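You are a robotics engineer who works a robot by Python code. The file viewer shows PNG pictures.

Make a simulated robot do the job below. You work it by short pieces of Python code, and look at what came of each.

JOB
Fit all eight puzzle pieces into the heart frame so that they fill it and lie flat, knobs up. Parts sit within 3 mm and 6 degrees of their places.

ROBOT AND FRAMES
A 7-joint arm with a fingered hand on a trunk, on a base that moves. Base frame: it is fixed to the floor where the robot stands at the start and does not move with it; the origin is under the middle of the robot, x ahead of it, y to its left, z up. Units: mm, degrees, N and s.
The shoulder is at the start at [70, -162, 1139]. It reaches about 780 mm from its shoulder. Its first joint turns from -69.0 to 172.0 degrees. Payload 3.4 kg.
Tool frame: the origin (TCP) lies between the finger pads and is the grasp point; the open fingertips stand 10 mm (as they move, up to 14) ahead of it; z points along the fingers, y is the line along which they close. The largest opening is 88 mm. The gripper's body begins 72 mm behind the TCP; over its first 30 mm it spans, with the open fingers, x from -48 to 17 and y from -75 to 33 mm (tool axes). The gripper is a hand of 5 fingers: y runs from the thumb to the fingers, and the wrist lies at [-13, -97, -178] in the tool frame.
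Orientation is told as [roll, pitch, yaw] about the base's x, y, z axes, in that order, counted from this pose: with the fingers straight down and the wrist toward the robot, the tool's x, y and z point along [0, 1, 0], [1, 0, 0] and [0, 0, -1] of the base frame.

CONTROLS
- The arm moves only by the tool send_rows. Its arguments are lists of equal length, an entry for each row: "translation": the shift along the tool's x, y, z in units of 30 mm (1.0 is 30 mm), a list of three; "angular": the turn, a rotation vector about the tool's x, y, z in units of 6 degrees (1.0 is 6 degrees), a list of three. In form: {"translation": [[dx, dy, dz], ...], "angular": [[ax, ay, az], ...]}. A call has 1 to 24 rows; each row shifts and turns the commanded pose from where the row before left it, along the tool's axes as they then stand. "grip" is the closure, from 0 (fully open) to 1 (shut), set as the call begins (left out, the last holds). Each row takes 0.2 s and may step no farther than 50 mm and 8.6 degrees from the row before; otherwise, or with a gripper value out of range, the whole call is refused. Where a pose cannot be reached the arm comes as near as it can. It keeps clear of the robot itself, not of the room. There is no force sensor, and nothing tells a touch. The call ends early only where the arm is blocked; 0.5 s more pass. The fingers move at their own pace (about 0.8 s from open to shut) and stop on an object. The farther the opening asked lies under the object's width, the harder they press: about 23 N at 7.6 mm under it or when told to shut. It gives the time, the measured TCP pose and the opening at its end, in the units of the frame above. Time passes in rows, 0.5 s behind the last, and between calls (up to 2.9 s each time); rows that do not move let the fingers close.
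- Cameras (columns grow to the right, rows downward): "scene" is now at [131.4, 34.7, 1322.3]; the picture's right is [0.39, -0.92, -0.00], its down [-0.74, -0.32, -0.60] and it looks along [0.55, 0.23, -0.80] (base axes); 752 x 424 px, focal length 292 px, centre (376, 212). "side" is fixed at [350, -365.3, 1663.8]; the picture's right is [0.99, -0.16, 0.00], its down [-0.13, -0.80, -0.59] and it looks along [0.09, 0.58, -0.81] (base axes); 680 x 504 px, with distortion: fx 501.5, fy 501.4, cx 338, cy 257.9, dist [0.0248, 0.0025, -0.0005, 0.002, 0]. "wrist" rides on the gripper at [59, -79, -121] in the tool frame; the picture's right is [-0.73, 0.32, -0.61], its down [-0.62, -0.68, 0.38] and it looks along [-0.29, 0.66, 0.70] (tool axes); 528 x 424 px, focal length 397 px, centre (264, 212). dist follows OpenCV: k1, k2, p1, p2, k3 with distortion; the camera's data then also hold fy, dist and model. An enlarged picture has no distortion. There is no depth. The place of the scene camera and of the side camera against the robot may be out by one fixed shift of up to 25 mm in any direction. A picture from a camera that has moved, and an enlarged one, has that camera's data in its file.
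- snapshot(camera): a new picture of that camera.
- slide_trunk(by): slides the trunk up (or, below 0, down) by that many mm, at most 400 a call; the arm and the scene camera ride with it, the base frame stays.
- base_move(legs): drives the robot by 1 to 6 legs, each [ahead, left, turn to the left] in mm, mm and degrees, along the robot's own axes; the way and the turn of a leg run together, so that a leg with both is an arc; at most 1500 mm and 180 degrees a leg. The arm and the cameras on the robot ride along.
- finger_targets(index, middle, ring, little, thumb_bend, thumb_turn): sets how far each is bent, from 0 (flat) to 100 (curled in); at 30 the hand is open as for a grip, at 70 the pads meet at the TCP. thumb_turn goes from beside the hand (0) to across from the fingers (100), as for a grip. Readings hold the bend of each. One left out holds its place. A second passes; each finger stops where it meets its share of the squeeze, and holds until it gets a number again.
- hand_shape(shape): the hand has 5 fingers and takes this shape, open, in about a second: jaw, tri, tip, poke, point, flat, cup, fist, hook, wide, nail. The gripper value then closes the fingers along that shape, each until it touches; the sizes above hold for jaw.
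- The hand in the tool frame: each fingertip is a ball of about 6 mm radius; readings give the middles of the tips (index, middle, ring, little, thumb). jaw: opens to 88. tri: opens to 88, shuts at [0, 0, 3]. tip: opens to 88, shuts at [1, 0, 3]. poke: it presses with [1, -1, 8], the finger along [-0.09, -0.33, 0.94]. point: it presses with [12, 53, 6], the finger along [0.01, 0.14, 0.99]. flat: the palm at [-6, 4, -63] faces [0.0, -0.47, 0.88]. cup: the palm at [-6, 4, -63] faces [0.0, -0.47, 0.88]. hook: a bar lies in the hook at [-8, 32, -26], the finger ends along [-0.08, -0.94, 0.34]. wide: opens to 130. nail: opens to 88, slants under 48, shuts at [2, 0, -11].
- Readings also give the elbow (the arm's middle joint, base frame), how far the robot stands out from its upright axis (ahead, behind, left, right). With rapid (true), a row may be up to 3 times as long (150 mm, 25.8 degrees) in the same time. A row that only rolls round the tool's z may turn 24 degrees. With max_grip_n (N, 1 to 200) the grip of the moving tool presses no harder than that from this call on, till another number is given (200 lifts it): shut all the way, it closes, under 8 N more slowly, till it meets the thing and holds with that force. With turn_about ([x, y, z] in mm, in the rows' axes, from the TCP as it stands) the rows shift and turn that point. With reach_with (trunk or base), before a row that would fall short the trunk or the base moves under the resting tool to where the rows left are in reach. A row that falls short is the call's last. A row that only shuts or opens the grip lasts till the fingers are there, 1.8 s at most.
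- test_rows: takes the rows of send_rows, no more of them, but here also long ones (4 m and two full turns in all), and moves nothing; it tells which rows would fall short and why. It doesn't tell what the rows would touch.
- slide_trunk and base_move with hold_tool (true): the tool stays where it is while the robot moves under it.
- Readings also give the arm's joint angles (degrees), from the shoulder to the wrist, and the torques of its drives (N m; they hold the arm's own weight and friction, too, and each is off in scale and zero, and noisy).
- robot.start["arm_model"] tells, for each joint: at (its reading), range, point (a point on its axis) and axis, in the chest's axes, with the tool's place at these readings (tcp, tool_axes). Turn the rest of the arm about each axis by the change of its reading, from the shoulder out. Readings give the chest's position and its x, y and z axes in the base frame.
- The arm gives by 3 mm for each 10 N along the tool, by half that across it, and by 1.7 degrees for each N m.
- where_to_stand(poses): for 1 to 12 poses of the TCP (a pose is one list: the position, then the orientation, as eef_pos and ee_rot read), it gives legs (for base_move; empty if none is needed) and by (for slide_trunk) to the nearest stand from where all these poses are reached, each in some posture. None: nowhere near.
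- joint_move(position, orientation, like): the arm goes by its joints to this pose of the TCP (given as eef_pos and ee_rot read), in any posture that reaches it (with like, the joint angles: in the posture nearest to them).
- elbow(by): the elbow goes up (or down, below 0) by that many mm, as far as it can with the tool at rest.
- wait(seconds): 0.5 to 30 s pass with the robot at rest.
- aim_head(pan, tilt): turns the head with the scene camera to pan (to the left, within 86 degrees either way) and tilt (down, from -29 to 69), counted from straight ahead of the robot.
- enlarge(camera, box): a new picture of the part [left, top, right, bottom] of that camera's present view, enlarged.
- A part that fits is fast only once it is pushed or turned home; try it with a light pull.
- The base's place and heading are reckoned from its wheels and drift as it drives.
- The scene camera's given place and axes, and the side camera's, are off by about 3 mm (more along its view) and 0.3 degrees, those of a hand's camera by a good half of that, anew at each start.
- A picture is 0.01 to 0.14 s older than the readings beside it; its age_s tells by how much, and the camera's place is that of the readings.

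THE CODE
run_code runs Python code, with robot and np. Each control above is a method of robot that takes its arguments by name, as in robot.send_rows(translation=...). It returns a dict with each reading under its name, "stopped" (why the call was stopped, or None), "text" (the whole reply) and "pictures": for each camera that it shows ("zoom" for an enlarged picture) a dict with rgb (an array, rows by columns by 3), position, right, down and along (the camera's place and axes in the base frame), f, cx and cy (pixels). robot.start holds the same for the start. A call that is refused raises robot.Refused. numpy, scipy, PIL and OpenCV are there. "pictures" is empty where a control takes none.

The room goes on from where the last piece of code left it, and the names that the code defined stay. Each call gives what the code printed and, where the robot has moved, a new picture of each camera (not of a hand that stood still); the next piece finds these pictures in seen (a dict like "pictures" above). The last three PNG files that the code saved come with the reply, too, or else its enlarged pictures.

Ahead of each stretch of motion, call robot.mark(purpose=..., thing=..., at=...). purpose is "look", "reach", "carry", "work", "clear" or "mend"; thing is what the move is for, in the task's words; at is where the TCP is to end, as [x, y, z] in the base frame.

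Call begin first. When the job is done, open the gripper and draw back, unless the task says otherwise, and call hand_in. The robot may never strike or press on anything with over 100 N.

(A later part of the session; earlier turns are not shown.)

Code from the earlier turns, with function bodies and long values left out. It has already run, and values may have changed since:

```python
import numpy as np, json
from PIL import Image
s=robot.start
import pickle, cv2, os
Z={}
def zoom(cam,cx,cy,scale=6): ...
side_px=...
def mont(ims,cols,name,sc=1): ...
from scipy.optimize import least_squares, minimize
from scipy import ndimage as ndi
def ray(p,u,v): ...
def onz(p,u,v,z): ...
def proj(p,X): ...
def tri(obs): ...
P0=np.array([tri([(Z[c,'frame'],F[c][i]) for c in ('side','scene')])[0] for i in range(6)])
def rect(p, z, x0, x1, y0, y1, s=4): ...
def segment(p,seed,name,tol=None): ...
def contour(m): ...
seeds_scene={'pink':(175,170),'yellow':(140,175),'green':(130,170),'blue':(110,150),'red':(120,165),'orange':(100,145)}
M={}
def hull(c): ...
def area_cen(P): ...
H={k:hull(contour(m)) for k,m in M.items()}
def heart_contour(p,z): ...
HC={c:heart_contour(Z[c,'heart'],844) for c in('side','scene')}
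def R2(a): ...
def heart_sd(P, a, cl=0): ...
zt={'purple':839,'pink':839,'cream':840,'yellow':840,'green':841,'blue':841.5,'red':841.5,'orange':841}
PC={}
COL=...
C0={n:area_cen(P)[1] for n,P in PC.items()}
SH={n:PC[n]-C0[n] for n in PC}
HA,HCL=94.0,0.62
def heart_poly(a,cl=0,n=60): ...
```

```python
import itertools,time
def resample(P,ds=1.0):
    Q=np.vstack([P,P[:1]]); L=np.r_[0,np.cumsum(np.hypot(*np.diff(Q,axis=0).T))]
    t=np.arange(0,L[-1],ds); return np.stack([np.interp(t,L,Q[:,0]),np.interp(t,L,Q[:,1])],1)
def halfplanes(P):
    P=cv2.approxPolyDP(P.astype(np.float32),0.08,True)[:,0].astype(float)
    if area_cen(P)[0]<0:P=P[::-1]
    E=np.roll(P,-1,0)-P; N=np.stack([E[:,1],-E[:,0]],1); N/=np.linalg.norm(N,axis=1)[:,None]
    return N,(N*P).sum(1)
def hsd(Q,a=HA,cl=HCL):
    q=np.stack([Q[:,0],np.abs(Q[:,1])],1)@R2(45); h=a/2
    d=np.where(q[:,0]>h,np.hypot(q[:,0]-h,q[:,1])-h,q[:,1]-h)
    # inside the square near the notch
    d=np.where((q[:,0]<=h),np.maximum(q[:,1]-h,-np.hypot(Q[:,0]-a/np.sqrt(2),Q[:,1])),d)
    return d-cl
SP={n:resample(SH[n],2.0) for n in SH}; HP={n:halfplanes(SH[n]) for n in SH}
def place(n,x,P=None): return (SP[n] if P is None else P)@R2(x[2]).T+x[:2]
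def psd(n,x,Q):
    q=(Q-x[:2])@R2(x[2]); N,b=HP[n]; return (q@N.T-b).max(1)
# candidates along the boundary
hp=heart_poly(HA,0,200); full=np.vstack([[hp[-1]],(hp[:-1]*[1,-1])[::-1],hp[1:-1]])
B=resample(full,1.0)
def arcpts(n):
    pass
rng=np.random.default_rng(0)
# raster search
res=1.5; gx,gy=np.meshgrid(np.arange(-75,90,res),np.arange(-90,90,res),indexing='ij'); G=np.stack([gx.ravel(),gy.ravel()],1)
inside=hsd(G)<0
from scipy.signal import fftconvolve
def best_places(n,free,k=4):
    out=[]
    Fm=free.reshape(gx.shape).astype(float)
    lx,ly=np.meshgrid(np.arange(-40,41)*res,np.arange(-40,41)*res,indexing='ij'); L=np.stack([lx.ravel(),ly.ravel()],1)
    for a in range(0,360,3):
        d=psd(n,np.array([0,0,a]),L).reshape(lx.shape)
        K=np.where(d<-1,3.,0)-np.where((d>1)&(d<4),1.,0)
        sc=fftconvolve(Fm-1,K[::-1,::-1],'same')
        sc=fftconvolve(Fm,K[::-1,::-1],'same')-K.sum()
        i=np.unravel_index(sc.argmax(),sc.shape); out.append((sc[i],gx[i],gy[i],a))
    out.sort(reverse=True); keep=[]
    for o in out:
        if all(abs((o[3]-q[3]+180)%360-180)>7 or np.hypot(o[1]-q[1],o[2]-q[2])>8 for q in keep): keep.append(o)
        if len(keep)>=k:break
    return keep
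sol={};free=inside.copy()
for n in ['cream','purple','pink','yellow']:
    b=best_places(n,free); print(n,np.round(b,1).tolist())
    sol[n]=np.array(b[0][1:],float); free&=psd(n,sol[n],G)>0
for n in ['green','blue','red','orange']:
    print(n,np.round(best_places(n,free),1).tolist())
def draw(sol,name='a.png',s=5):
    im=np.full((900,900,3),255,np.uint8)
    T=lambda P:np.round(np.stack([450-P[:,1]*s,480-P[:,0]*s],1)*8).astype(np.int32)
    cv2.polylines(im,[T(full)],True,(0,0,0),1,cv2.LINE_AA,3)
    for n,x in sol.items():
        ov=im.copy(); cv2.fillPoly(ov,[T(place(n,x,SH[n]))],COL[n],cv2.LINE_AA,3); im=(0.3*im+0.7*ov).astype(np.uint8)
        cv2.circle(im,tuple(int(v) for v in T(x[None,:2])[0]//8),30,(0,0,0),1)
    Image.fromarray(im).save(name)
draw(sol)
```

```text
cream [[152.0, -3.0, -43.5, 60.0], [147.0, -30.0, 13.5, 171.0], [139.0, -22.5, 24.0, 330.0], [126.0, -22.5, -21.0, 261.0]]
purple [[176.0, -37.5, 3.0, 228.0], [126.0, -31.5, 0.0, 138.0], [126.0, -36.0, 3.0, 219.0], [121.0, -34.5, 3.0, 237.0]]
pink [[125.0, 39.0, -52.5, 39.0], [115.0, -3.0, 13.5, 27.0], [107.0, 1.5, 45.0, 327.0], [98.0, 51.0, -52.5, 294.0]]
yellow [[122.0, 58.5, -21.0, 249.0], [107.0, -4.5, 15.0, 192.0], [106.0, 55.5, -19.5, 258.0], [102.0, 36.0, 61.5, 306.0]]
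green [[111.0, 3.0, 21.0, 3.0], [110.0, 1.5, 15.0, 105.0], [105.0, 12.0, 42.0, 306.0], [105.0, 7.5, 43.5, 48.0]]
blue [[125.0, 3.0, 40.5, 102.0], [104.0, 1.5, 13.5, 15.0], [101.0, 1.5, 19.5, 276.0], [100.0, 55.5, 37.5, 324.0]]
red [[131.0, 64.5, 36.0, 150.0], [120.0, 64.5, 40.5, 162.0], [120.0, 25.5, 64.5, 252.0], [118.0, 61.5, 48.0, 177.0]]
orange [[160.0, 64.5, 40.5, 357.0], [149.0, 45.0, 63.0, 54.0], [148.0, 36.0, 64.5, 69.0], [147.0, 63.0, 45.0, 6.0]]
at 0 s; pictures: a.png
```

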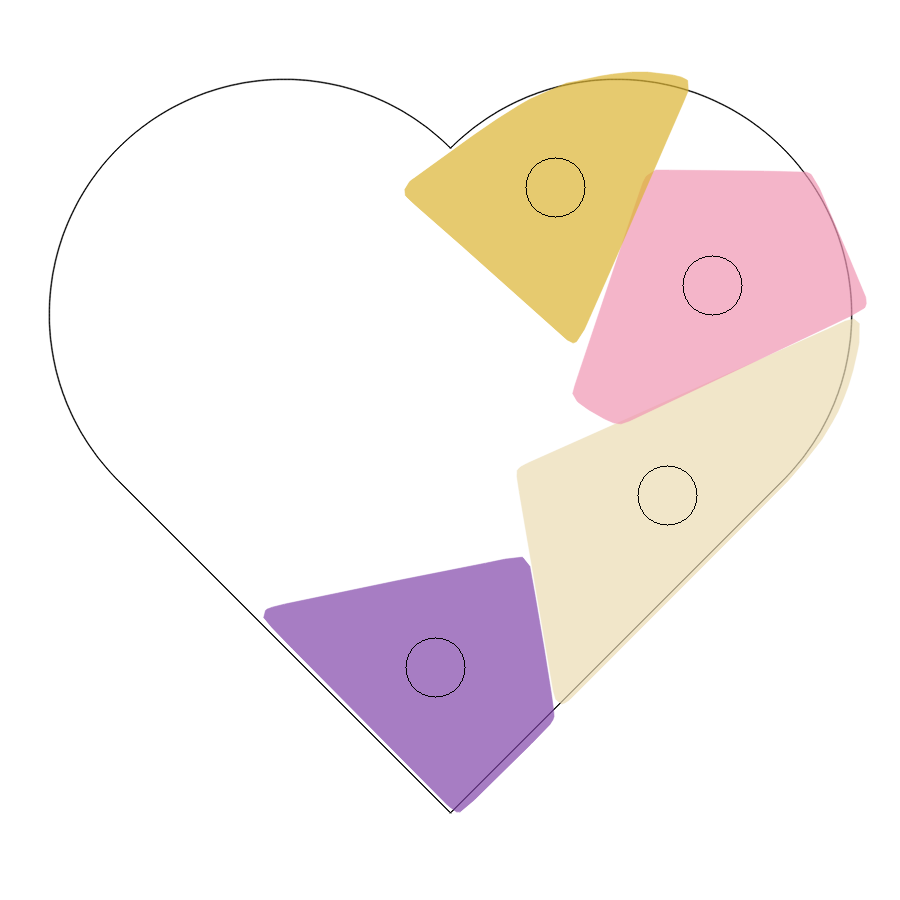

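```python
def refine(sol,gap=0.0,a=HA,cl=HCL):
    ns=list(sol)
    def f(v):
        X=v.reshape(-1,3); r=[]
        Pn=[place(n,x) for n,x in zip(ns,X)]
        for i,n in enumerate(ns):
            r.append(np.maximum(hsd(Pn[i],a,cl)+gap,0)*1.4)
            for j,m in enumerate(ns):
                if i!=j: r.append(np.maximum(gap-psd(m,X[j],Pn[i]),0))
        return np.concatenate(r)
    o=least_squares(f,np.concatenate([sol[n] for n in ns]),max_nfev=60)
    return {n:x for n,x in zip(ns,o.x.reshape(-1,3))},o.cost
sol={'cream':np.array([-3,-42.,60]),'purple':np.array([-37,4.,228]),'pink':np.array([-5,14.,25]),'yellow':np.array([10,52.,353]),'green':np.array([28,-38.,258])}
sol,c=refine(sol); print(c)
free=inside.copy()
for n in sol: free&=psd(n,sol[n],G)>0
cand={n:best_places(n,free,5) for n in ['blue','red','orange']}
best=[]
for cb in itertools.product(*cand.values()):
    t={n:np.array(x[1:]) for n,x in zip(cand,cb)}
    cov=sum((psd(n,x,G)<0).astype(int) for n,x in t.items())
    best.append(((free&(cov>0)).sum(),t))
best.sort(key=lambda x:-x[0])
res_=[]
for sc,t in best[:3]:
    s2,c=refine({**sol,**t},0.3); print(sc,c); res_.append((c,s2))
sol=min(res_,key=lambda x:x[0])[1]; draw(sol); print({n:np.round(x,1) for n,x in sol.items()})
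```

```text
1.1888834594896506e-13
1848 1208.0482504550357
1834 1564.9678846587103
1830 1565.1303024187805
{'cream': array([ -3. , -42.7,  60.4]), 'purple': array([-38.5,   4.1, 228.6]), 'pink': array([-4.5, 14.3, 26. ]), 'yellow': array([ 10.5,  53.1, 352.8]), 'green': array([ 36.7, -40.8, 257.4]), 'blue': array([ 49.3,  49. , 355. ]), 'red': array([ 43.3,  -0.7, 212.2]), 'orange': array([ 48.2,   4.1, 282.1])}
at 0 s; pictures: a.png
```

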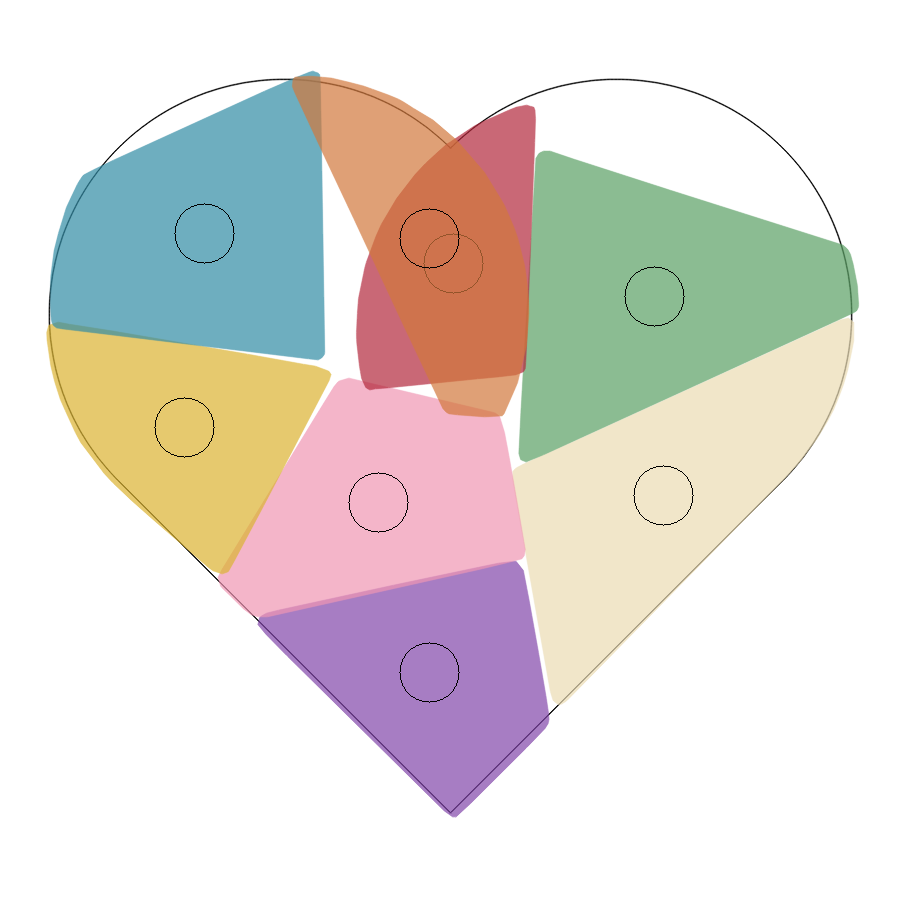

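```python
t=dict(sol); t['blue']=np.array([42,14,252.]); t['red']=np.array([50,57,195.]); t['orange']=np.array([66,-40,330.])
s2,c=refine(t,0.3); print(c); draw(s2); print({n:np.round(x,1) for n,x in s2.items()})
```

```text
45.294190950510824
{'cream': array([ -5.9, -40.6,  59.9]), 'purple': array([-36.3,   6.1, 228. ]), 'pink': array([-2.1, 18.5, 23.8]), 'yellow': array([ 15.3,  56. , 346. ]), 'green': array([ 31.2, -33.9, 257.4]), 'blue': array([ 45.9,  17.3, 248.4]), 'red': array([ 56.3,  53.9, 190.1]), 'orange': array([ 63.5, -41.9, 328.9])}
at 0 s; pictures: a.png
```

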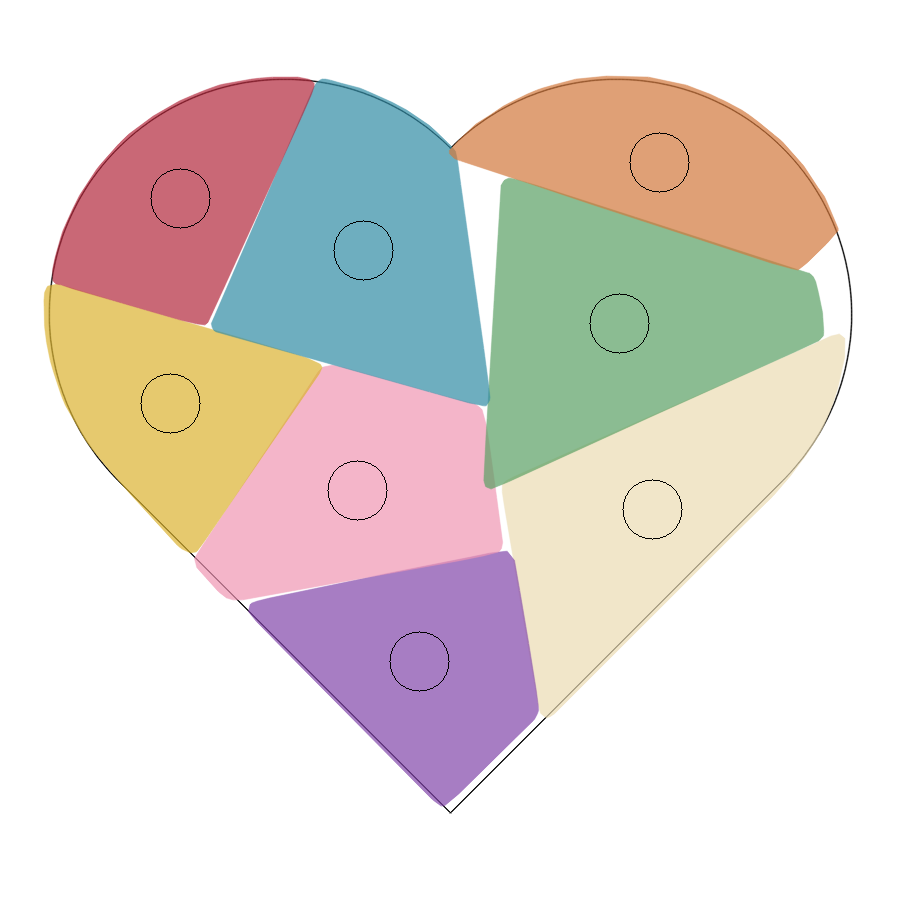

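```python
t=dict(s2); t['green']=np.array([35,-25,13.]); t['orange']=np.array([52,-57,306.])
sol,c=refine(t,0.3); print(c); draw(sol); print({n:np.round(x,1) for n,x in sol.items()})
for g in (0.3,0.5,0.7,1.0):
    s3,c=refine(sol,g); print(g,c)
```

```text
0.0
{'cream': array([ -4.2, -41.5,  60.2]), 'purple': array([-37.1,   5. , 228.3]), 'pink': array([-2.6, 16.2, 25.3]), 'yellow': array([ 13.7,  54.5, 348.3]), 'green': array([ 37.1, -26.7,  14.9]), 'blue': array([ 46. ,  17.9, 249.8]), 'red': array([ 55.1,  54.9, 192.4]), 'orange': array([ 58.5, -51.2, 309.5])}
0.3 0.0
0.5 0.6977422364829179
0.7 18.561752807021325
1.0 111.254428865774
at 0 s; pictures: a.png
```

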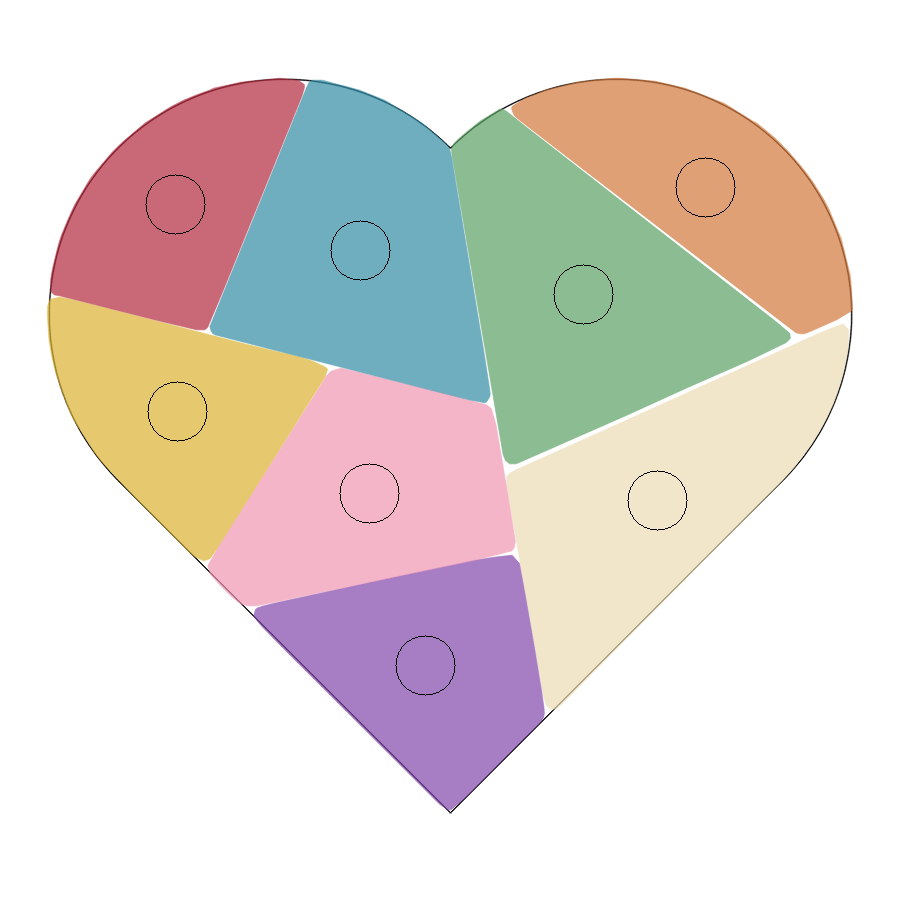

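```python
from scipy.spatial.transform import Rotation as Rot
sol,_=refine(sol,0.55)
S0=np.array([-11.8,-2.0,-5.4])
HEART=np.array([465.5+S0[0],198.5+S0[1],8.8])
def h2w(x,Hh=None):
    Hh=HEART if Hh is None else Hh
    return np.r_[R2(Hh[2])@x[:2]+Hh[:2],x[2]+Hh[2]]
wrap=lambda a:(a+180)%360-180
for n in sol: print(n,np.round(C0[n]+S0[:2],1),np.round(h2w(sol[n])[:2],1),round(wrap(h2w(sol[n])[2]),1))
AM=s['arm_model']; AT=np.array(AM['at']); AP=np.array(AM['point']); AX=np.array(AM['axis']); AX/=np.linalg.norm(AX,axis=1)[:,None]; RG=np.array(AM['range'])
R0=np.array([[0,1,0],[1,0,0],[0,0,-1.]]).T
def Rtool(rpy): return Rot.from_euler('xyz',rpy,degrees=True).as_matrix()@R0
def rod(a,t):
    K=np.array([[0,-a[2],a[1]],[a[2],0,-a[0]],[-a[1],a[0],0]]); return np.eye(3)+np.sin(t)*K+(1-np.cos(t))*K@K
def fk(q):
    R=np.eye(3);t=np.zeros(3);ps=[];axs=[]
    for i in range(7):
        ps.append(R@AP[i]+t); axs.append(R@AX[i])
        Ri=rod(AX[i],np.radians(q[i]-AT[i])); ti=AP[i]-Ri@AP[i]
        t=R@ti+t; R=R@Ri
    return R@np.array(AM['tcp'])+t,R@np.array(AM['tool_axes']).T,np.array(ps),np.array(axs)
def ik(p,R,q0,it=60,center=0.0):
    q=np.array(q0,float)
    for k in range(it):
        x,Rx,ps,axs=fk(q)
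        e=np.r_[p-x,200*Rot.from_matrix(R@Rx.T).as_rotvec()]
        if np.linalg.norm(e)<0.3 and k>(10 if center else 0): return q,True
        J=np.vstack([np.cross(axs,x-ps).T,200*axs.T])
        w=np.ones(7)
        for _ in range(3):
            Jw=J*w; dq=w*(Jw.T@np.linalg.solve(Jw@Jw.T+100*np.eye(6),e))
            hit=((q<=RG[:,0]+1e-6)&(dq<0))|((q>=RG[:,1]-1e-6)&(dq>0))
            if not hit.any():break
            w[hit]=0
        dq=np.degrees(dq); dq*=min(1,15/max(abs(dq).max(),1e-9))
        q=np.clip(q+dq,RG[:,0],RG[:,1])
    return q,False
print(fk(AT)[2])
for n in sol:
    for yaw in (-90,-45,0,45,90,135):
        r=robot.where_to_stand(poses=[[*(C0[n]+S0[:2]),846,0,0,yaw]]) if n in('purple','red') else None
        if r: print(n,yaw,r['text'].replace('\n',' ')[:200])
```

```text
cream [412.5 396.6] [456.5 154.5] 68.8
purple [404.3 521. ] [416.2 195.3] -122.8
pink [487.8 516.1] [448.7 211.7] 34.3
yellow [544.3 402.9] [458.6 252.4] -2.8
green [593.9  28.5] [494.3 175.4] 23.6
blue [430.   -8.1] [496.4 221.1] -101.0
red [ 507.5 -108.2] [499.6 259.2] -158.5
orange [623.4 -84.6] [519.2 154.7] -42.3
[[  70.   -95.     0. ]
 [  70.  -161.5    0. ]
 [ 116.5 -132.7   74.8]
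 [ 217.9  -38.3  243.4]
 [ 189.9   40.7  215.8]
 [ 109.9  166.3  119.1]
 [ 143.   166.4   75.2]]
purple -90 legs: [[0.0, 525.0, 0.0]] by: 0.0
purple -45 legs: [[0.0, 450.0, 0.0]] by: 0.0
purple 0 legs: [[0.0, 300.0, 0.0]] by: 0.0
purple 45 legs: [[0.0, 300.0, 0.0]] by: 0.0
purple 90 legs: [[0.0, 300.0, 0.0]] by: -100.0
purple 135 legs: [[0.0, 375.0, 0.0], [0.0, 0.0, 15.0]] by: 0.0
red -90 legs: [] by: -100.0
red -45 legs: [] by: 0.0
red 0 legs: [] by: 0.0
red 45 legs: [] by: 0.0
red 90 legs: [] by: -100.0
red 135 legs: [[75.0, 0.0, 0.0]] by: 0.0
at 0 s; pictures: scene, wrist, side
```

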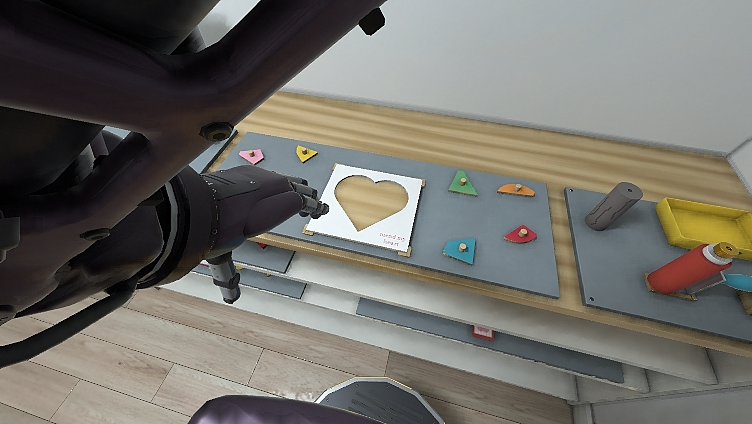

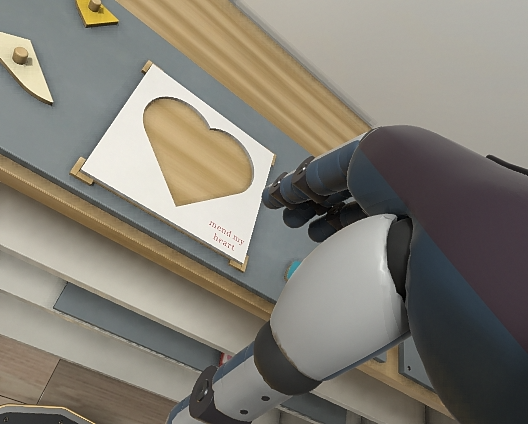

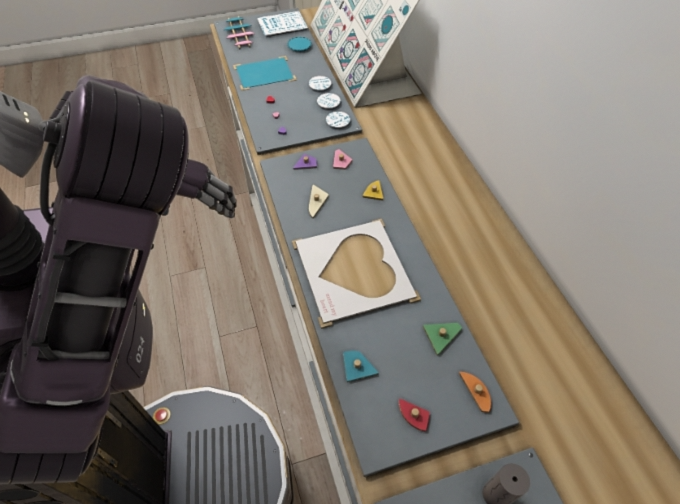

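```python
Q0=np.array(s['joint angles'])
# analytic-ish: enumerate elbow swivel
SHO=AP[1]; 
def closest(p1,a1,p2,a2):
    t=np.linalg.lstsq(np.stack([a1,-a2],1),p2-p1,rcond=None)[0]; return p1+t[0]*a1,p2+t[1]*a2
print(closest(AP[4],AX[4],AP[5],AX[5]),closest(AP[6],AX[6],AP[5],AX[5]),closest(AP[2],AX[2],AP[3],AX[3]),closest(AP[4],AX[4],AP[3],AX[3]))
def yaw_range(p,chest,hd=0):
    Rb=Rot.from_euler('z',hd,degrees=True).as_matrix()
    pl=Rb.T@(np.array(p)-chest)
    y0=np.degrees(np.arctan2(pl[1]+162,pl[0]-70)); y0=round(y0/10)*10
    q,ok=ik(pl,Rtool([0,0,y0]),[80,10,-40,80,-40,40,-20],100)
    if not ok: q,ok=ik(pl,Rtool([0,0,y0]),Q0,100)
    if not ok: return None
    out=[]
    for sg in(-1,1):
        qq=q.copy(); y=y0
        while abs(y-y0)<200:
            q2,ok=ik(pl,Rtool([0,0,y+sg*10]),qq,25)
            if not ok:break
            qq=q2;y+=sg*10
        out.append(y+hd)
    return out
t0=time.time()
for by in (0,150,300,400):
  for cz in (1139,1060):
    ch=np.array([-by*0.155,by,cz])
    print(by,cz,'heart',yaw_range([470,200,850],ch),{n:yaw_range([*(C0[n]+S0[:2]),846],ch) for n in sol})
print(time.time()-t0)
```

```text
(array([109.96718035, 166.33408081, 119.08874531]), array([109.93285227, 166.33997112, 119.1247697 ])) (array([109.923973  , 166.36701194, 119.11810233]), array([109.93908226, 166.34755111, 119.12946695])) (array([225.1021562 , -65.28878113, 249.34227016]), array([217.8674439 , -38.30394894, 243.42178412])) (array([227.50672666, -18.40821809, 261.30063085]), array([217.928553  , -38.29653662, 243.38089446]))
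0 1139 heart [-20, 130] {'cream': None, 'purple': None, 'pink': None, 'yellow': None, 'green': [-70, 100], 'blue': [-180, 70], 'red': [-110, 50], 'orange': [-80, 30]}
0 1060 heart [-20, 130] {'cream': None, 'purple': None, 'pink': None, 'yellow': None, 'green': [-60, 100], 'blue': [-110, 70], 'red': [-100, 50], 'orange': [-70, 30]}
150 1139 heart [-80, 140] {'cream': [0, 120], 'purple': None, 'pink': None, 'yellow': [40, 50], 'green': [-80, 30], 'blue': [-140, 50], 'red': [-110, 20], 'orange': [-80, 10]}
150 1060 heart [-80, 140] {'cream': [0, 130], 'purple': None, 'pink': None, 'yellow': [20, 60], 'green': [-80, 30], 'blue': [-110, 40], 'red': [-90, 20], 'orange': [-80, 10]}
300 1139 heart [-100, 50] {'cream': [-60, 90], 'purple': [-10, 130], 'pink': [-10, 90], 'yellow': [-40, 90], 'green': [-90, 10], 'blue': [-120, 20], 'red': [-110, 0], 'orange': [-60, -10]}
300 1060 heart [-90, 40] {'cream': [-60, 150], 'purple': [-10, 130], 'pink': [-10, 100], 'yellow': [-40, 90], 'green': [-90, 10], 'blue': [-80, 20], 'red': [-100, 0], 'orange': [-70, -10]}
400 1139 heart [-110, 30] {'cream': [-100, 60], 'purple': [-50, 150], 'pink': [-40, 110], 'yellow': [-70, 90], 'green': [-70, -10], 'blue': [-120, 0], 'red': [-90, -20], 'orange': None}
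400 1060 heart [-90, 30] {'cream': [-90, 60], 'purple': [-50, 140], 'pink': [-40, 110], 'yellow': [-60, 100], 'green': [-80, -10], 'blue': [-90, 0], 'red': [-100, -20], 'orange': None}
12.909514427185059
at 0 s; pictures: none, as the robot has not moved
```

```python
def overlay(p,curves,crop=None,sc=3):
    im=p['rgb']; 
    l,t,r,b=crop or (0,0,im.shape[1],im.shape[0])
    im=cv2.resize(im[t:b,l:r],None,fx=sc,fy=sc,interpolation=cv2.INTER_CUBIC)
    for X,col in curves:
        uv=(proj(p,X)-[l,t])*sc-.5
        cv2.polylines(im,[np.round(uv*8).astype(np.int32)],True,col,1,cv2.LINE_AA,3)
    return im
def circ(c,r,z,n=48):
    t=np.linspace(0,2*np.pi,n,endpoint=False); return np.stack([c[0]+r*np.cos(t),c[1]+r*np.sin(t),np.full(n,z)],1)
z3=lambda P,z:np.c_[P,np.full(len(P),z)]
ims=[]
for cam,n in [('scene','blue'),('scene','green'),('side','blue'),('side','green')]:
    p=Z[cam,n]; z=zt[n]+.3
    P=onz(p,H[cam,n][:,0],H[cam,n][:,1],z)[:,:2]; c=area_cen(P)[1]
    u,v=proj(p,[*c,z]).astype(int)
    ims.append(overlay(p,[(z3(P,z),(255,0,0)),(z3(P,z-6),(255,255,0)),(circ(c,6.5,z),(255,0,0)),(circ(c,6.5,z+12),(0,0,255)),(circ(c,5,z+14),(255,0,255))],(u-130,v-120,u+130,v+130),3))
mont(ims,2,'a.png')
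```

```text
at 0 s; pictures: a.png
```

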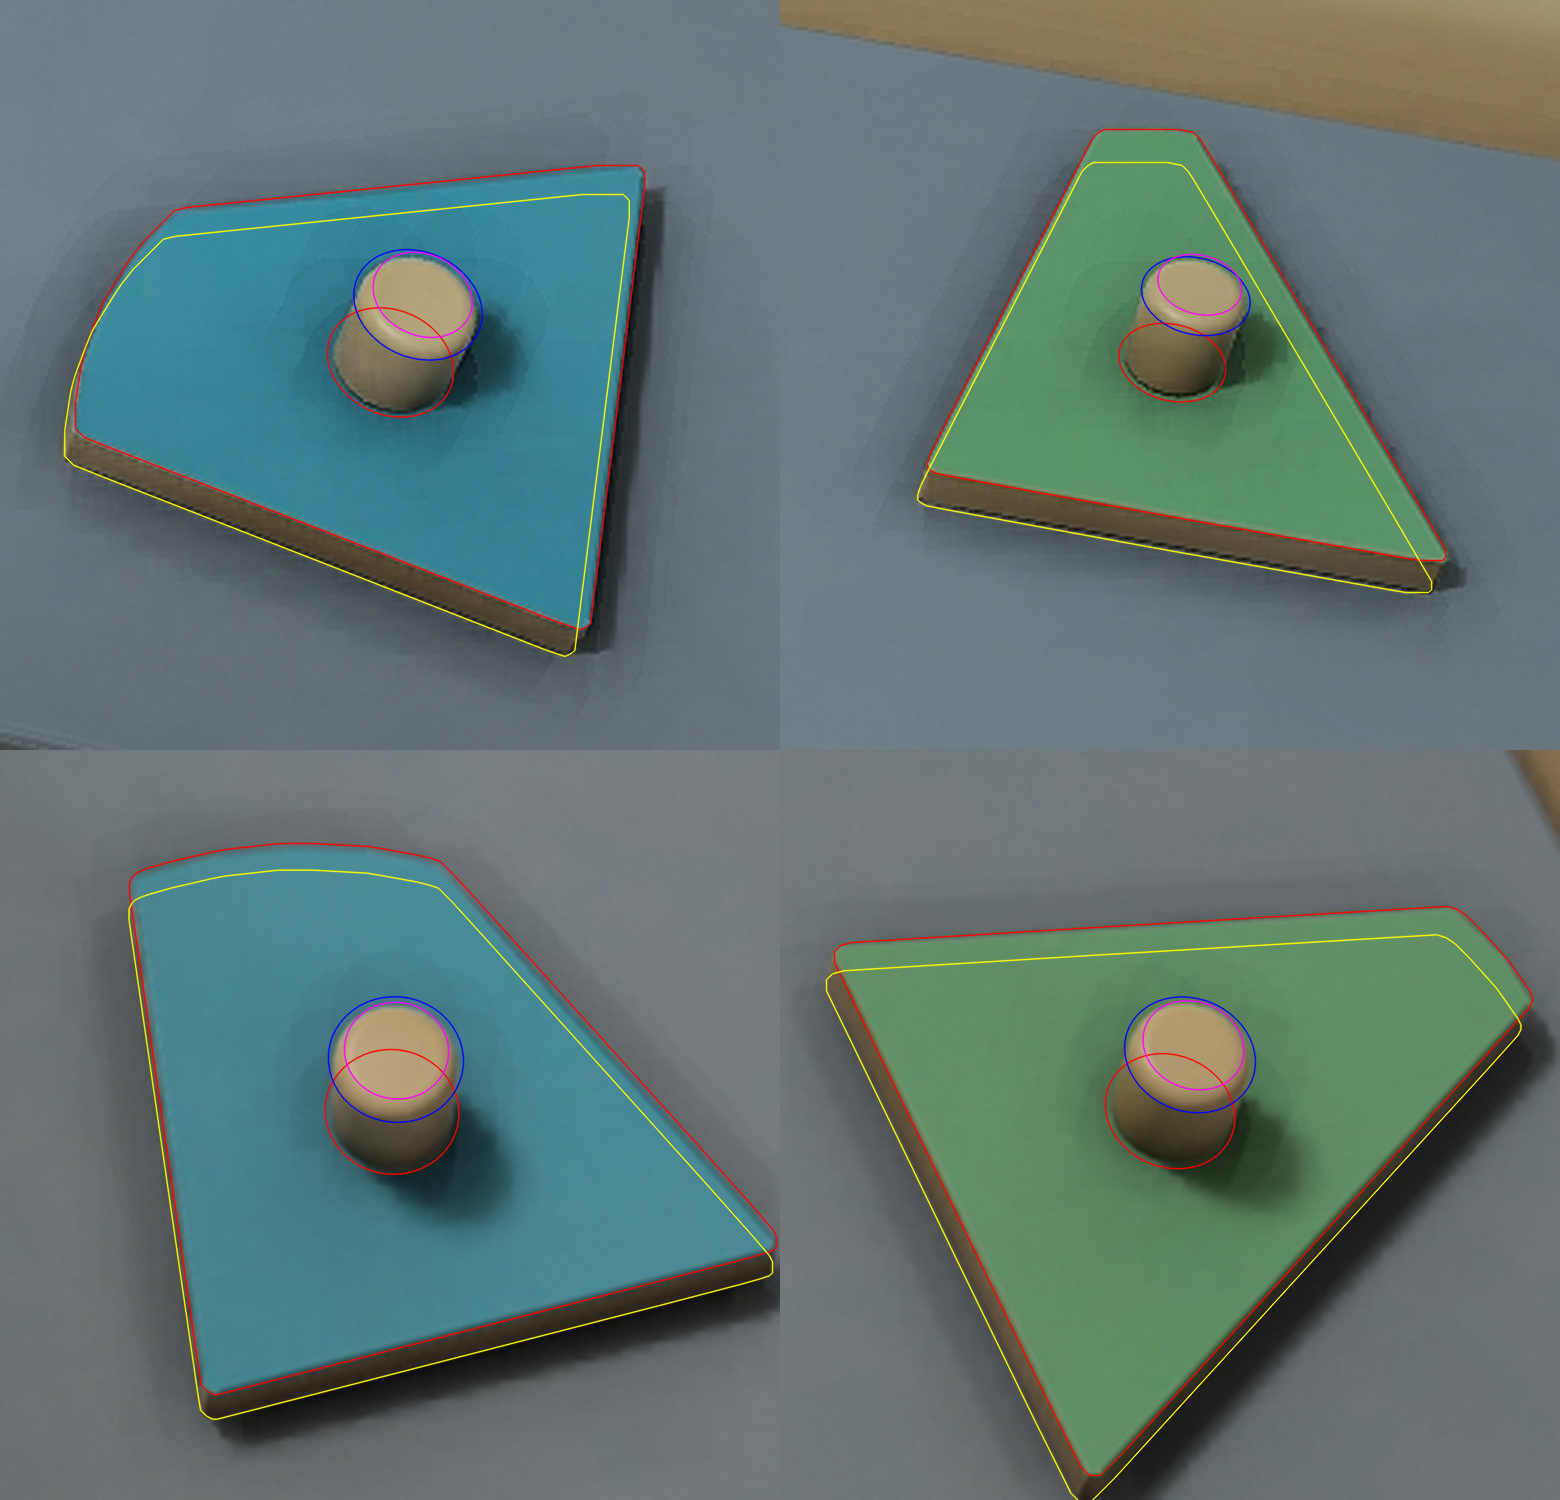

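```python
NAMES=['red','orange','green','blue','yellow','cream','purple','pink']
def d2w(u,v,s=5): return np.array([(480-v)/s,(450-u)/s])
def line(p,q):
    p=d2w(*p);q=d2w(*q); e=q-p; n=np.array([e[1],-e[0]]); n/=np.linalg.norm(n); return [np.degrees(np.arctan2(n[1],n[0])),n@p]
CUT0=np.array([line((451,148),(547,712)),line((50,295),(492,404)),line((307,80),(209,330)),line((250,607),(517,553)),line((206,565),(330,368)),line((506,469),(851,317)),line((508,107),(795,336))])
USE={'red':[1,2],'blue':[0,1,2],'yellow':[1,4],'pink':[0,1,3,4],'purple':[0,3],'cream':[0,5],'green':[0,5,6],'orange':[5,6]}
nv=lambda a:np.array([np.cos(np.radians(a)),np.sin(np.radians(a))])
SG={n:[(-1 if nv(CUT0[k,0])@sol[n][:2]-CUT0[k,1]>0 else 1) for k in USE[n]] for n in NAMES}
MOD=dict(a=94.,g1=0.3,g2=0.4,cl=0.62,cuts=CUT0.copy())
def hb(Q,a,side=0):
    y=np.abs(Q[:,1]) if side==0 else side*Q[:,1]
    q=np.stack([Q[:,0],y],1)@R2(45); h=a/2
    return np.where(q[:,0]>h,np.hypot(q[:,0]-h,q[:,1])-h,q[:,1]-h)
SIDE={'red':1,'blue':1,'yellow':1,'pink':1,'purple':0,'cream':-1,'green':-1,'orange':-1}
def comps(n,Q,m):
    b=hb(Q,m['a'],SIDE[n])+m['g1']
    if n in('blue','green'):
        q=np.stack([Q[:,0],SIDE[n]*Q[:,1]],1)@R2(45); b=np.where(q[:,0]>m['a']/2,b,-20)
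    return np.stack([b]+[sg*(Q@nv(m['cuts'][k,0])-m['cuts'][k,1])+m['g2'] for k,sg in zip(USE[n],SG[n])],1)
def msd(n,Q,m=None): return comps(n,Q,m or MOD).max(1)
def build(m):
    global OUT,CEN,EPT,ENR
    OUT={};CEN={};EPT={};ENR={}
    for n in NAMES:
        c=sol[n][:2]; t=np.linspace(0,2*np.pi,1440,endpoint=False); D=np.stack([np.cos(t),np.sin(t)],1)
        lo=np.zeros(len(t));hi=np.full(len(t),70.)
        for _ in range(22):
            mid=(lo+hi)/2; ins=msd(n,c+D*mid[:,None],m)<0; lo=np.where(ins,mid,lo); hi=np.where(ins,hi,mid)
        P=c+D*lo[:,None]; CEN[n]=area_cen(P)[1]; OUT[n]=resample(P,0.5)-CEN[n]
        Q=resample(P,1.0); T=np.roll(Q,-1,0)-np.roll(Q,1,0); T/=np.linalg.norm(T,axis=1)[:,None]
        ok=((np.roll(T,2,0)*np.roll(T,-2,0)).sum(1)>0.985)
        EPT[n]=Q[ok]-CEN[n]; ENR[n]=np.stack([T[:,1],-T[:,0]],1)[ok]
    global HPT,HNR,HOUT
    hp=heart_poly(m['a'],m['cl'],200); hp[-1]=[-(m['a']/2+m['cl'])*np.sqrt(2),0]; hp=np.vstack([hp[:-1][hp[:-1,1]>=0],hp[-1:]])
    P=np.vstack([[hp[-1]],(hp[:-1]*[1,-1])[::-1],hp[:-1]]); HOUT=resample(P,.5)
    Q=resample(P,1.5); T=np.roll(Q,-1,0)-np.roll(Q,1,0); T/=np.linalg.norm(T,axis=1)[:,None]
    ok=((np.roll(T,2,0)*np.roll(T,-2,0)).sum(1)>0.97); HPT=Q[ok]; HNR=np.stack([T[:,1],-T[:,0]],1)[ok]
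build(MOD)
def labof(p):
    if 'lab' not in p: p['lab']=cv2.cvtColor(cv2.GaussianBlur(p['rgb'].astype(np.float32)/255,(0,0),0.7),cv2.COLOR_RGB2LAB)
    return p['lab']
def edges(p,X,N,w=1.5,col=None,ctol=None,minstep=6):
    """X,N: 3D points and outward normals. Finds the edge where the inside colour ends."""
    lab=labof(p); Hh,Ww=lab.shape[:2]
    uv=proj(p,X); T=np.cross(N,[0,0,1.]); t2=proj(p,X+0.5*T)-uv; t2/=np.linalg.norm(t2,axis=1)[:,None]
    n2=np.stack([t2[:,1],-t2[:,0]],1); sc=((proj(p,X+N*.5)-uv)*n2).sum(1)*2; n2*=np.sign(sc)[:,None]; sc=abs(sc)
    front=(X-np.array(p['position']))@np.array(p['along'])>20
    out=np.full((len(X),2),np.nan); cols=np.full((len(X),3),np.nan)
    for i in range(len(X)):
        if not front[i]: continue
        W=max(w*sc[i],3.)
        ts=np.arange(-W-4,W+3,0.25); pts=uv[i]+ts[:,None]*n2[i]
        if pts.min()<2 or pts[:,0].max()>Ww-2 or pts[:,1].max()>Hh-2: continue
        pr=0
        for o in(-1.5,0,1.5):
            q=(pts+o*t2[i]-.5).astype(np.float32); pr=pr+cv2.remap(lab,q[None,:,0],q[None,:,1],cv2.INTER_LINEAR,borderMode=cv2.BORDER_REPLICATE)[0]/3
        cin=np.median(pr[:10],0); cols[i]=cin
        if col is not None and not col(cin): continue
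        g=np.linalg.norm(pr[8:]-pr[:-8],axis=1); tg=ts[4:-4]
        thr=max(minstep,0.4*g.max())
        ks=[k for k in range(4,len(g)-2) if g[k]>=thr and g[k]>=g[max(0,k-5):k+6].max()]
        if not ks: continue
        k=ks[0]; lo=k;hi=k
        while lo>0 and g[lo-1]>0.7*g[k] and g[lo-1]<=g[lo]:lo-=1
        while hi<len(g)-1 and g[hi+1]>0.7*g[k] and g[hi+1]<=g[hi]:hi+=1
        ww=g[lo:hi+1]-0.7*g[k]; out[i]=uv[i]+(ww@tg[lo:hi+1]/ww.sum())*n2[i]
    ok=~np.isnan(out[:,0]); return out,ok,sc,cols
def huecheck(h0,dh,cmin,Lmin=0,cmax=200):
    return lambda c:(cmin<np.hypot(c[1],c[2])<cmax) and abs(wrap(np.degrees(np.arctan2(c[2],c[1]))-h0))<dh and c[0]>Lmin
white=lambda c:c[0]>62 and np.hypot(c[1],c[2])<12
# piece poses: [x,y,yaw] of the heart-frame shape about its centroid
PW={n:np.r_[C0[n]+S0[:2],-sol[n][2]] for n in NAMES}
def shifted(p,d):
    q=dict(p); q['position']=np.array(p['position'])+d; return q
def pedges(p,n,x,z,w=1.5,col=None):
    X=z3(EPT[n]@R2(x[2]).T+x[:2],z); N=z3(ENR[n]@R2(x[2]).T,0); return edges(p,X,N,w,col)
for k,p in Z.items():
    if k[1] in NAMES:
        q=shifted(p,S0 if k[0]!='wrist' else 0); uv,ok,sc,cols=pedges(q,k[1],PW[k[1]],zt[k[1]]+S0[2],2.5)
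        c=np.nanmedian(cols,0); print(k,ok.sum(),len(ok),np.round(c),round(np.hypot(c[1],c[2])),round(np.degrees(np.arctan2(c[2],c[1]))),np.round(sc.mean(),1))
```

```text
('side', 'purple') 151 151 [ 53.  26. -28.] 39 -47 2.0
('side', 'pink') 150 150 [72. 29.  1.] 29 2 2.2
('side', 'cream') 210 210 [87. -1. 17.] 17 93 2.5
('side', 'yellow') 154 154 [73.  1. 58.] 58 89 2.3
('side', 'green') 193 193 [ 55. -24.  17.] 30 144 3.2
('side', 'blue') 172 172 [ 53. -17. -12.] 21 -144 3.3
('side', 'red') 141 141 [40. 43. 18.] 47 23 3.6
('side', 'orange') 164 164 [56. 23. 40.] 46 60 3.3
('scene', 'pink') 150 150 [73. 26. -5.] 27 -10 2.1
('scene', 'yellow') 154 154 [75. -5. 59.] 59 94 2.1
('scene', 'green') 193 193 [ 56. -27.  16.] 32 149 2.4
('scene', 'blue') 172 172 [ 52. -18. -17.] 24 -137 3.0
('scene', 'red') 141 141 [37. 44. 17.] 47 21 2.8
('scene', 'orange') 164 164 [56. 19. 39.] 44 64 2.1
('wrist', 'cream') 148 210 [91. -3. 20.] 20 98 4.4
('wrist', 'yellow') 99 154 [89. -4. 71.] 71 93 4.2
at 0 s; pictures: none, as the robot has not moved
```

```python
CK={'purple':huecheck(-50,25,20),'pink':huecheck(-5,22,14,45),'cream':huecheck(96,22,10,72,27),'yellow':huecheck(91,14,40),'green':huecheck(147,22,17),'blue':huecheck(-138,25,13),'red':huecheck(23,18,28),'orange':huecheck(62,13,33)}
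def corr(p,c):
    """c: shift (3) and small turn (3, degrees) in the camera's own axes; plus world shift in c[6:9]"""
    B=np.array([p['right'],p['down'],p['along']]).T; U,_,Vt=np.linalg.svd(B); B=U@Vt
    q=dict(p); q['position']=np.array(p['position'])+B@c[:3]+(c[6:9] if len(c)>6 else 0)
    B=B@Rot.from_rotvec(np.radians(c[3:6])).as_matrix(); q['right'],q['down'],q['along']=B.T
    return q
CAL={'side':np.zeros(6),'scene':np.zeros(6),'wrist':np.zeros(6)}; SS=S0.copy()
def cal(p,cam,CALx=None,Sx=None):
    c=(CALx or CAL)[cam]; return corr(p,c if cam=='wrist' else np.r_[c,SS if Sx is None else Sx])
ZP,ZF=835.5,838.6
FR=np.array([-86.,102.,-100.,100.])  # frame's outer edges in heart axes
def frame_pts():
    X=[];N=[];I=[]
    for i,(ax,sg) in enumerate([(0,-1),(0,1),(1,-1),(1,1)]):
        t=np.arange(FR[2]+20,FR[3]-20,2.) if ax==0 else np.arange(FR[0]+20,FR[1]-20,2.)
        P=np.zeros((len(t),2)); P[:,ax]=FR[i]; P[:,1-ax]=t; n=np.zeros((len(t),2)); n[:,ax]=sg
        X.append(P);N.append(n);I+=[i]*len(t)
    return np.vstack(X),np.vstack(N),np.array(I)
def hedges(p,Hh,z,w=1.5):
    R=R2(Hh[2]); return edges(p,z3(HPT@R.T+Hh[:2],z),z3(-HNR@R.T,0),w,white)
def fedges(p,Hh,z,w=1.5):
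    R=R2(Hh[2]); X,N,I=frame_pts(); return edges(p,z3(X@R.T+Hh[:2],z),z3(N@R.T,0),w,white),I
print(np.round((P0[:4,:2]+S0[:2]-HEART[:2])@R2(HEART[2]),1))
c4=(P0[:4,:2]+S0[:2]-HEART[:2])@R2(HEART[2]); FR=np.array([c4[:2,0].mean(),c4[2:,0].mean(),c4[1:3,1].mean(),c4[[0,3],1].mean()])
for p in Z.values(): labof(p)
def collect(w):
    obs=[]
    for (cam,n),p in Z.items():
        q=cal(p,cam)
        if n in NAMES:
            uv,ok,sc,_=pedges(q,n,PW[n],ZP,w,CK[n]); obs.append((cam,p,n,uv[ok],sc[ok],None))
        else:
            uv,ok,sc,_=hedges(q,HEART,ZF,w); obs.append((cam,p,'heart',uv[ok],sc[ok],None))
            (uv,ok,sc,_),I=fedges(q,HEART,ZF,w); obs.append((cam,p,'frame',uv[ok],sc[ok],I[ok]))
    return obs
def pack(): return np.r_[MOD['a'],MOD['g1'],MOD['g2'],MOD['cl'],MOD['cuts'].ravel(),np.concatenate([PW[n] for n in NAMES]),HEART,ZP,ZF,FR,CAL['side'],CAL['scene'],CAL['wrist'],SS]
def unpack(v):
    m=dict(a=v[0],g1=v[1],g2=v[2],cl=v[3],cuts=v[4:18].reshape(7,2))
    return m,dict(zip(NAMES,v[18:42].reshape(8,3))),v[42:45],v[45],v[46],v[47:51],dict(side=v[51:57],scene=v[57:63],wrist=v[63:69]),v[69:72]
def resid(v,obs,split=False):
    m,pw,Hh,zp,zf,fr,cl_,ss=unpack(v); r=[]
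    for cam,p,n,uv,sc,I in obs:
        q=cal(p,cam,cl_,ss)
        if n in NAMES:
            Q=(onz(q,uv[:,0],uv[:,1],zp)[:,:2]-pw[n][:2])@R2(pw[n][2])+CEN[n]; d=msd(n,Q,m)
        else:
            Q=(onz(q,uv[:,0],uv[:,1],zf)[:,:2]-Hh[:2])@R2(Hh[2])
            d=hb(Q,m['a'])-m['cl'] if n=='heart' else Q[np.arange(len(Q)),I//2]-fr[I]
        r.append(d if split else d*sc)
    if split: return r
    r.append(np.r_[cl_['side']/[3,3,5,.3,.3,.3],cl_['scene']/[3,3,5,.3,.3,.3],cl_['wrist']/[1.5,1.5,2.5,.17,.17,.17]]*0.3)
    return np.concatenate(r)
for w in (3,1.2):
    obs=collect(w)
    o=least_squares(resid,pack(),args=(obs,),loss='soft_l1',f_scale=0.4,max_nfev=25,x_scale='jac')
    old=dict(CEN); MOD,PW,HEART,ZP,ZF,FR,CAL,SS=unpack(o.x); build(MOD)
    for n in NAMES: PW[n]=np.r_[PW[n][:2]+R2(PW[n][2])@(CEN[n]-old[n]),PW[n][2]]
print({k:np.round(v,2) for k,v in MOD.items()},HEART,ZP,ZF,FR,{k:np.round(v,2) for k,v in CAL.items()},SS)
for ob,d in zip(obs,resid(pack(),obs,True)):
    if len(d): print(ob[0],ob[2],len(d),round(np.median(d),2),round(1.48*np.median(abs(d-np.median(d))),2))
print({n:np.round(PW[n],1) for n in NAMES},{n:np.round(CEN[n],1) for n in NAMES})
```

```text
[[ -86.8  100. ]
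 [ -87.  -100.9]
 [ 100.6 -100.4]
 [ 100.9  100.5]]
code6:6: RuntimeWarning: invalid value encountered in divide
  return A,np.array([((x+x2)*cr).sum(),((y+y2)*cr).sum()])/(6*A)
{'a': np.float64(13.44), 'g1': np.float64(0.05), 'g2': np.float64(0.06), 'cl': np.float64(0.06), 'cuts': array([[  99.68,   -1.6 ],
       [ 166.06,   -2.37],
       [  68.03,    7.98],
       [-167.95,    2.37],
       [-121.92,   -4.54],
       [-156.03,    0.38],
       [ 142.01,   -9.29]])} [174.36167733 232.03329279   8.93135521] 1148.8946987151505 1149.326687273262 [-12.37884106  14.35859363 -14.3692538   14.37771343] {'side': array([-1.7608e+02, -1.0000e+00,  3.6246e+02,  8.0000e-02, -2.0000e-01,
       -1.8000e-01]), 'scene': array([ 1.1276e+02, -3.3800e+00,  6.1000e-01, -8.0000e-02, -1.4000e-01,
        1.0000e-02]), 'wrist': array([ 0.  , -0.  , -0.  , -0.12,  0.07,  0.  ])} [ -51.906987    276.22686722 -105.93009048]
side purple 123 0.0 0.0
side pink 122 0.0 0.01
side cream 174 0.0 0.0
side yellow 127 nan nan
side green 159 nan nan
side blue 141 nan nan
side red 120 nan nan
side orange 139 nan nan
side heart 265 -0.01 0.01
side frame 252 -0.0 0.01
side heart 265 0.0 0.01
side frame 186 0.0 0.01
scene pink 112 -0.0 0.01
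scene yellow 117 nan nan
scene green 159 nan nan
scene blue 141 nan nan
scene red 120 nan nan
scene orange 128 nan nan
scene heart 265 0.0 0.01
scene frame 167 -0.0 0.01
scene heart 265 -0.0 0.01
scene frame 233 0.0 0.01
wrist heart 265 -0.0 0.01
wrist frame 252 0.0 0.01
wrist heart 265 0.01 0.0
wrist frame 109 -0.0 0.01
wrist cream 125 0.0 0.0
wrist yellow 81 nan nan
{'red': array([   nan,    nan, -192.2]), 'orange': array([   nan,    nan, -308.9]), 'green': array([  nan,   nan, -14.6]), 'blue': array([   nan,    nan, -249.8]), 'yellow': array([   nan,    nan, -348.3]), 'cream': array([159.3, 255.6, -59.6]), 'purple': array([ 172.7,  271.4, -228.1]), 'pink': array([179.4, 279.4, -25.4])} {'red': array([nan, nan]), 'orange': array([nan, nan]), 'green': array([nan, nan]), 'blue': array([nan, nan]), 'yellow': array([nan, nan]), 'cream': array([ -0.9, -16.2]), 'purple': array([-14. ,   0.9]), 'pink': array([-0.8,  4.2])}
at 0 s; pictures: none, as the robot has not moved
```

```python
MOD=dict(a=94.,g1=0.3,g2=0.4,cl=0.62,cuts=CUT0.copy()); build(MOD)
PW={n:np.r_[C0[n]+S0[:2],-sol[n][2]] for n in NAMES}; HEART=np.array([465.5+S0[0],198.5+S0[1],8.8])
CAL={'side':np.zeros(6),'scene':np.zeros(6),'wrist':np.zeros(6)}; SS=S0.copy(); ZP,ZF=835.5,838.6
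FR=np.array([-86.9,100.7,-100.5,100.3])
def resid(v,obs,split=False):
    m,pw,Hh,zp,zf,fr,cl_,ss=unpack(v); r=[]
    for cam,p,n,uv,sc,I in obs:
        q=cal(p,cam,cl_,ss)
        z,x=(zp,pw[n]) if n in NAMES else (zf,Hh)
        def sd(uv):
            Q=(onz(q,uv[:,0],uv[:,1],z)[:,:2]-x[:2])@R2(x[2])
            if n in NAMES: return msd(n,Q+CEN[n],m)
            return hb(Q,m['a'])-m['cl'] if n=='heart' else Q[np.arange(len(Q)),I//2]-fr[I]
        d=sd(uv)
        if not split: d=d/np.maximum(np.hypot(sd(uv+[.05,0])-d,sd(uv+[0,.05])-d)/.05,1e-3)
        r.append(d)
    if split: return r
    r.append(np.r_[cl_['side']/[3,3,5,.3,.3,.3],cl_['scene']/[3,3,5,.3,.3,.3],cl_['wrist']/[1.5,1.5,2.5,.17,.17,.17]]*0.4)
    return np.concatenate(r)
for w in (3,1.2):
    obs=collect(w)
    o=least_squares(resid,pack(),args=(obs,),loss='soft_l1',f_scale=0.5,max_nfev=20,x_scale='jac')
    old=dict(CEN); MOD,PW,HEART,ZP,ZF,FR,CAL,SS=unpack(o.x); build(MOD)
    for n in NAMES: PW[n]=np.r_[PW[n][:2]+R2(PW[n][2])@(CEN[n]-old[n]),PW[n][2]]
np.set_printoptions(suppress=True,precision=2,linewidth=160)
print({k:np.round(v,2) for k,v in MOD.items()},HEART,ZP,ZF,FR,{k:np.round(v,2) for k,v in CAL.items()},SS)
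for ob,d in zip(obs,resid(pack(),obs,True)):
    if len(d): print(ob[0],ob[2],len(d),round(np.median(d),2),round(1.48*np.median(abs(d-np.median(d))),2))
print({n:np.round(PW[n],1) for n in NAMES},{n:np.round(CEN[n],1) for n in NAMES})
```

```text
{'a': np.float64(94.02), 'g1': np.float64(0.37), 'g2': np.float64(0.39), 'cl': np.float64(0.43), 'cuts': array([[  99.68,  -11.17],
       [ 166.06,  -16.6 ],
       [  68.02,   55.77],
       [-167.93,   16.57],
       [-121.94,  -31.76],
       [-156.03,    2.63],
       [ 142.01,  -64.98]])} [452.68 195.06   8.92] 836.7675443636634 839.7730947557199 [ -86.53  100.39 -100.49  100.53] {'side': array([ 0.57,  0.87,  1.38,  0.09, -0.2 , -0.17]), 'scene': array([-0.66, -0.32, -2.68, -0.1 , -0.15,  0.02]), 'wrist': array([-0.  ,  0.  , -0.02, -0.12,  0.07,  0.01])} [-10.01  -4.27  -5.41]
side purple 150 0.01 0.02
side pink 148 0.03 0.05
side cream 208 0.01 0.02
side yellow 155 0.04 0.05
side green 191 0.0 0.02
side blue 175 -0.03 0.03
side red 143 0.01 0.03
side orange 166 0.0 0.03
side heart 314 -0.07 0.05
side frame 310 -0.02 0.05
side heart 314 0.01 0.05
side frame 228 0.0 0.05
scene pink 136 -0.01 0.04
scene yellow 143 -0.01 0.05
scene green 191 -0.0 0.03
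scene blue 175 0.03 0.03
scene red 143 -0.02 0.04
scene orange 153 -0.0 0.03
scene heart 314 0.03 0.04
scene frame 204 -0.01 0.06
scene heart 314 -0.0 0.06
scene frame 287 0.01 0.04
wrist heart 314 -0.02 0.05
wrist frame 310 0.01 0.05
wrist heart 314 0.03 0.04
wrist frame 132 -0.01 0.03
wrist cream 149 -0.0 0.01
wrist yellow 98 -0.01 0.02
{'red': array([ 507.7, -109. , -192.2]), 'orange': array([ 623.1,  -85.1, -308.9]), 'green': array([593.1,  27.6, -14.6]), 'blue': array([ 429.8,   -9.5, -249.8]), 'yellow': array([ 542. ,  400.6, -348.3]), 'cream': array([410.6, 393.6, -59.6]), 'purple': array([ 401.9,  516.7, -228.1]), 'pink': array([485. , 512.1, -25.4])} {'red': array([54.8, 54.6]), 'orange': array([ 58.1, -51. ]), 'green': array([ 36.8, -26.8]), 'blue': array([45.7, 17.7]), 'yellow': array([13.3, 54.1]), 'cream': array([ -3.5, -41.7]), 'purple': array([-37. ,   4.6]), 'pink': array([-2.6, 15.7])}
at 0 s; pictures: none, as the robot has not moved
```

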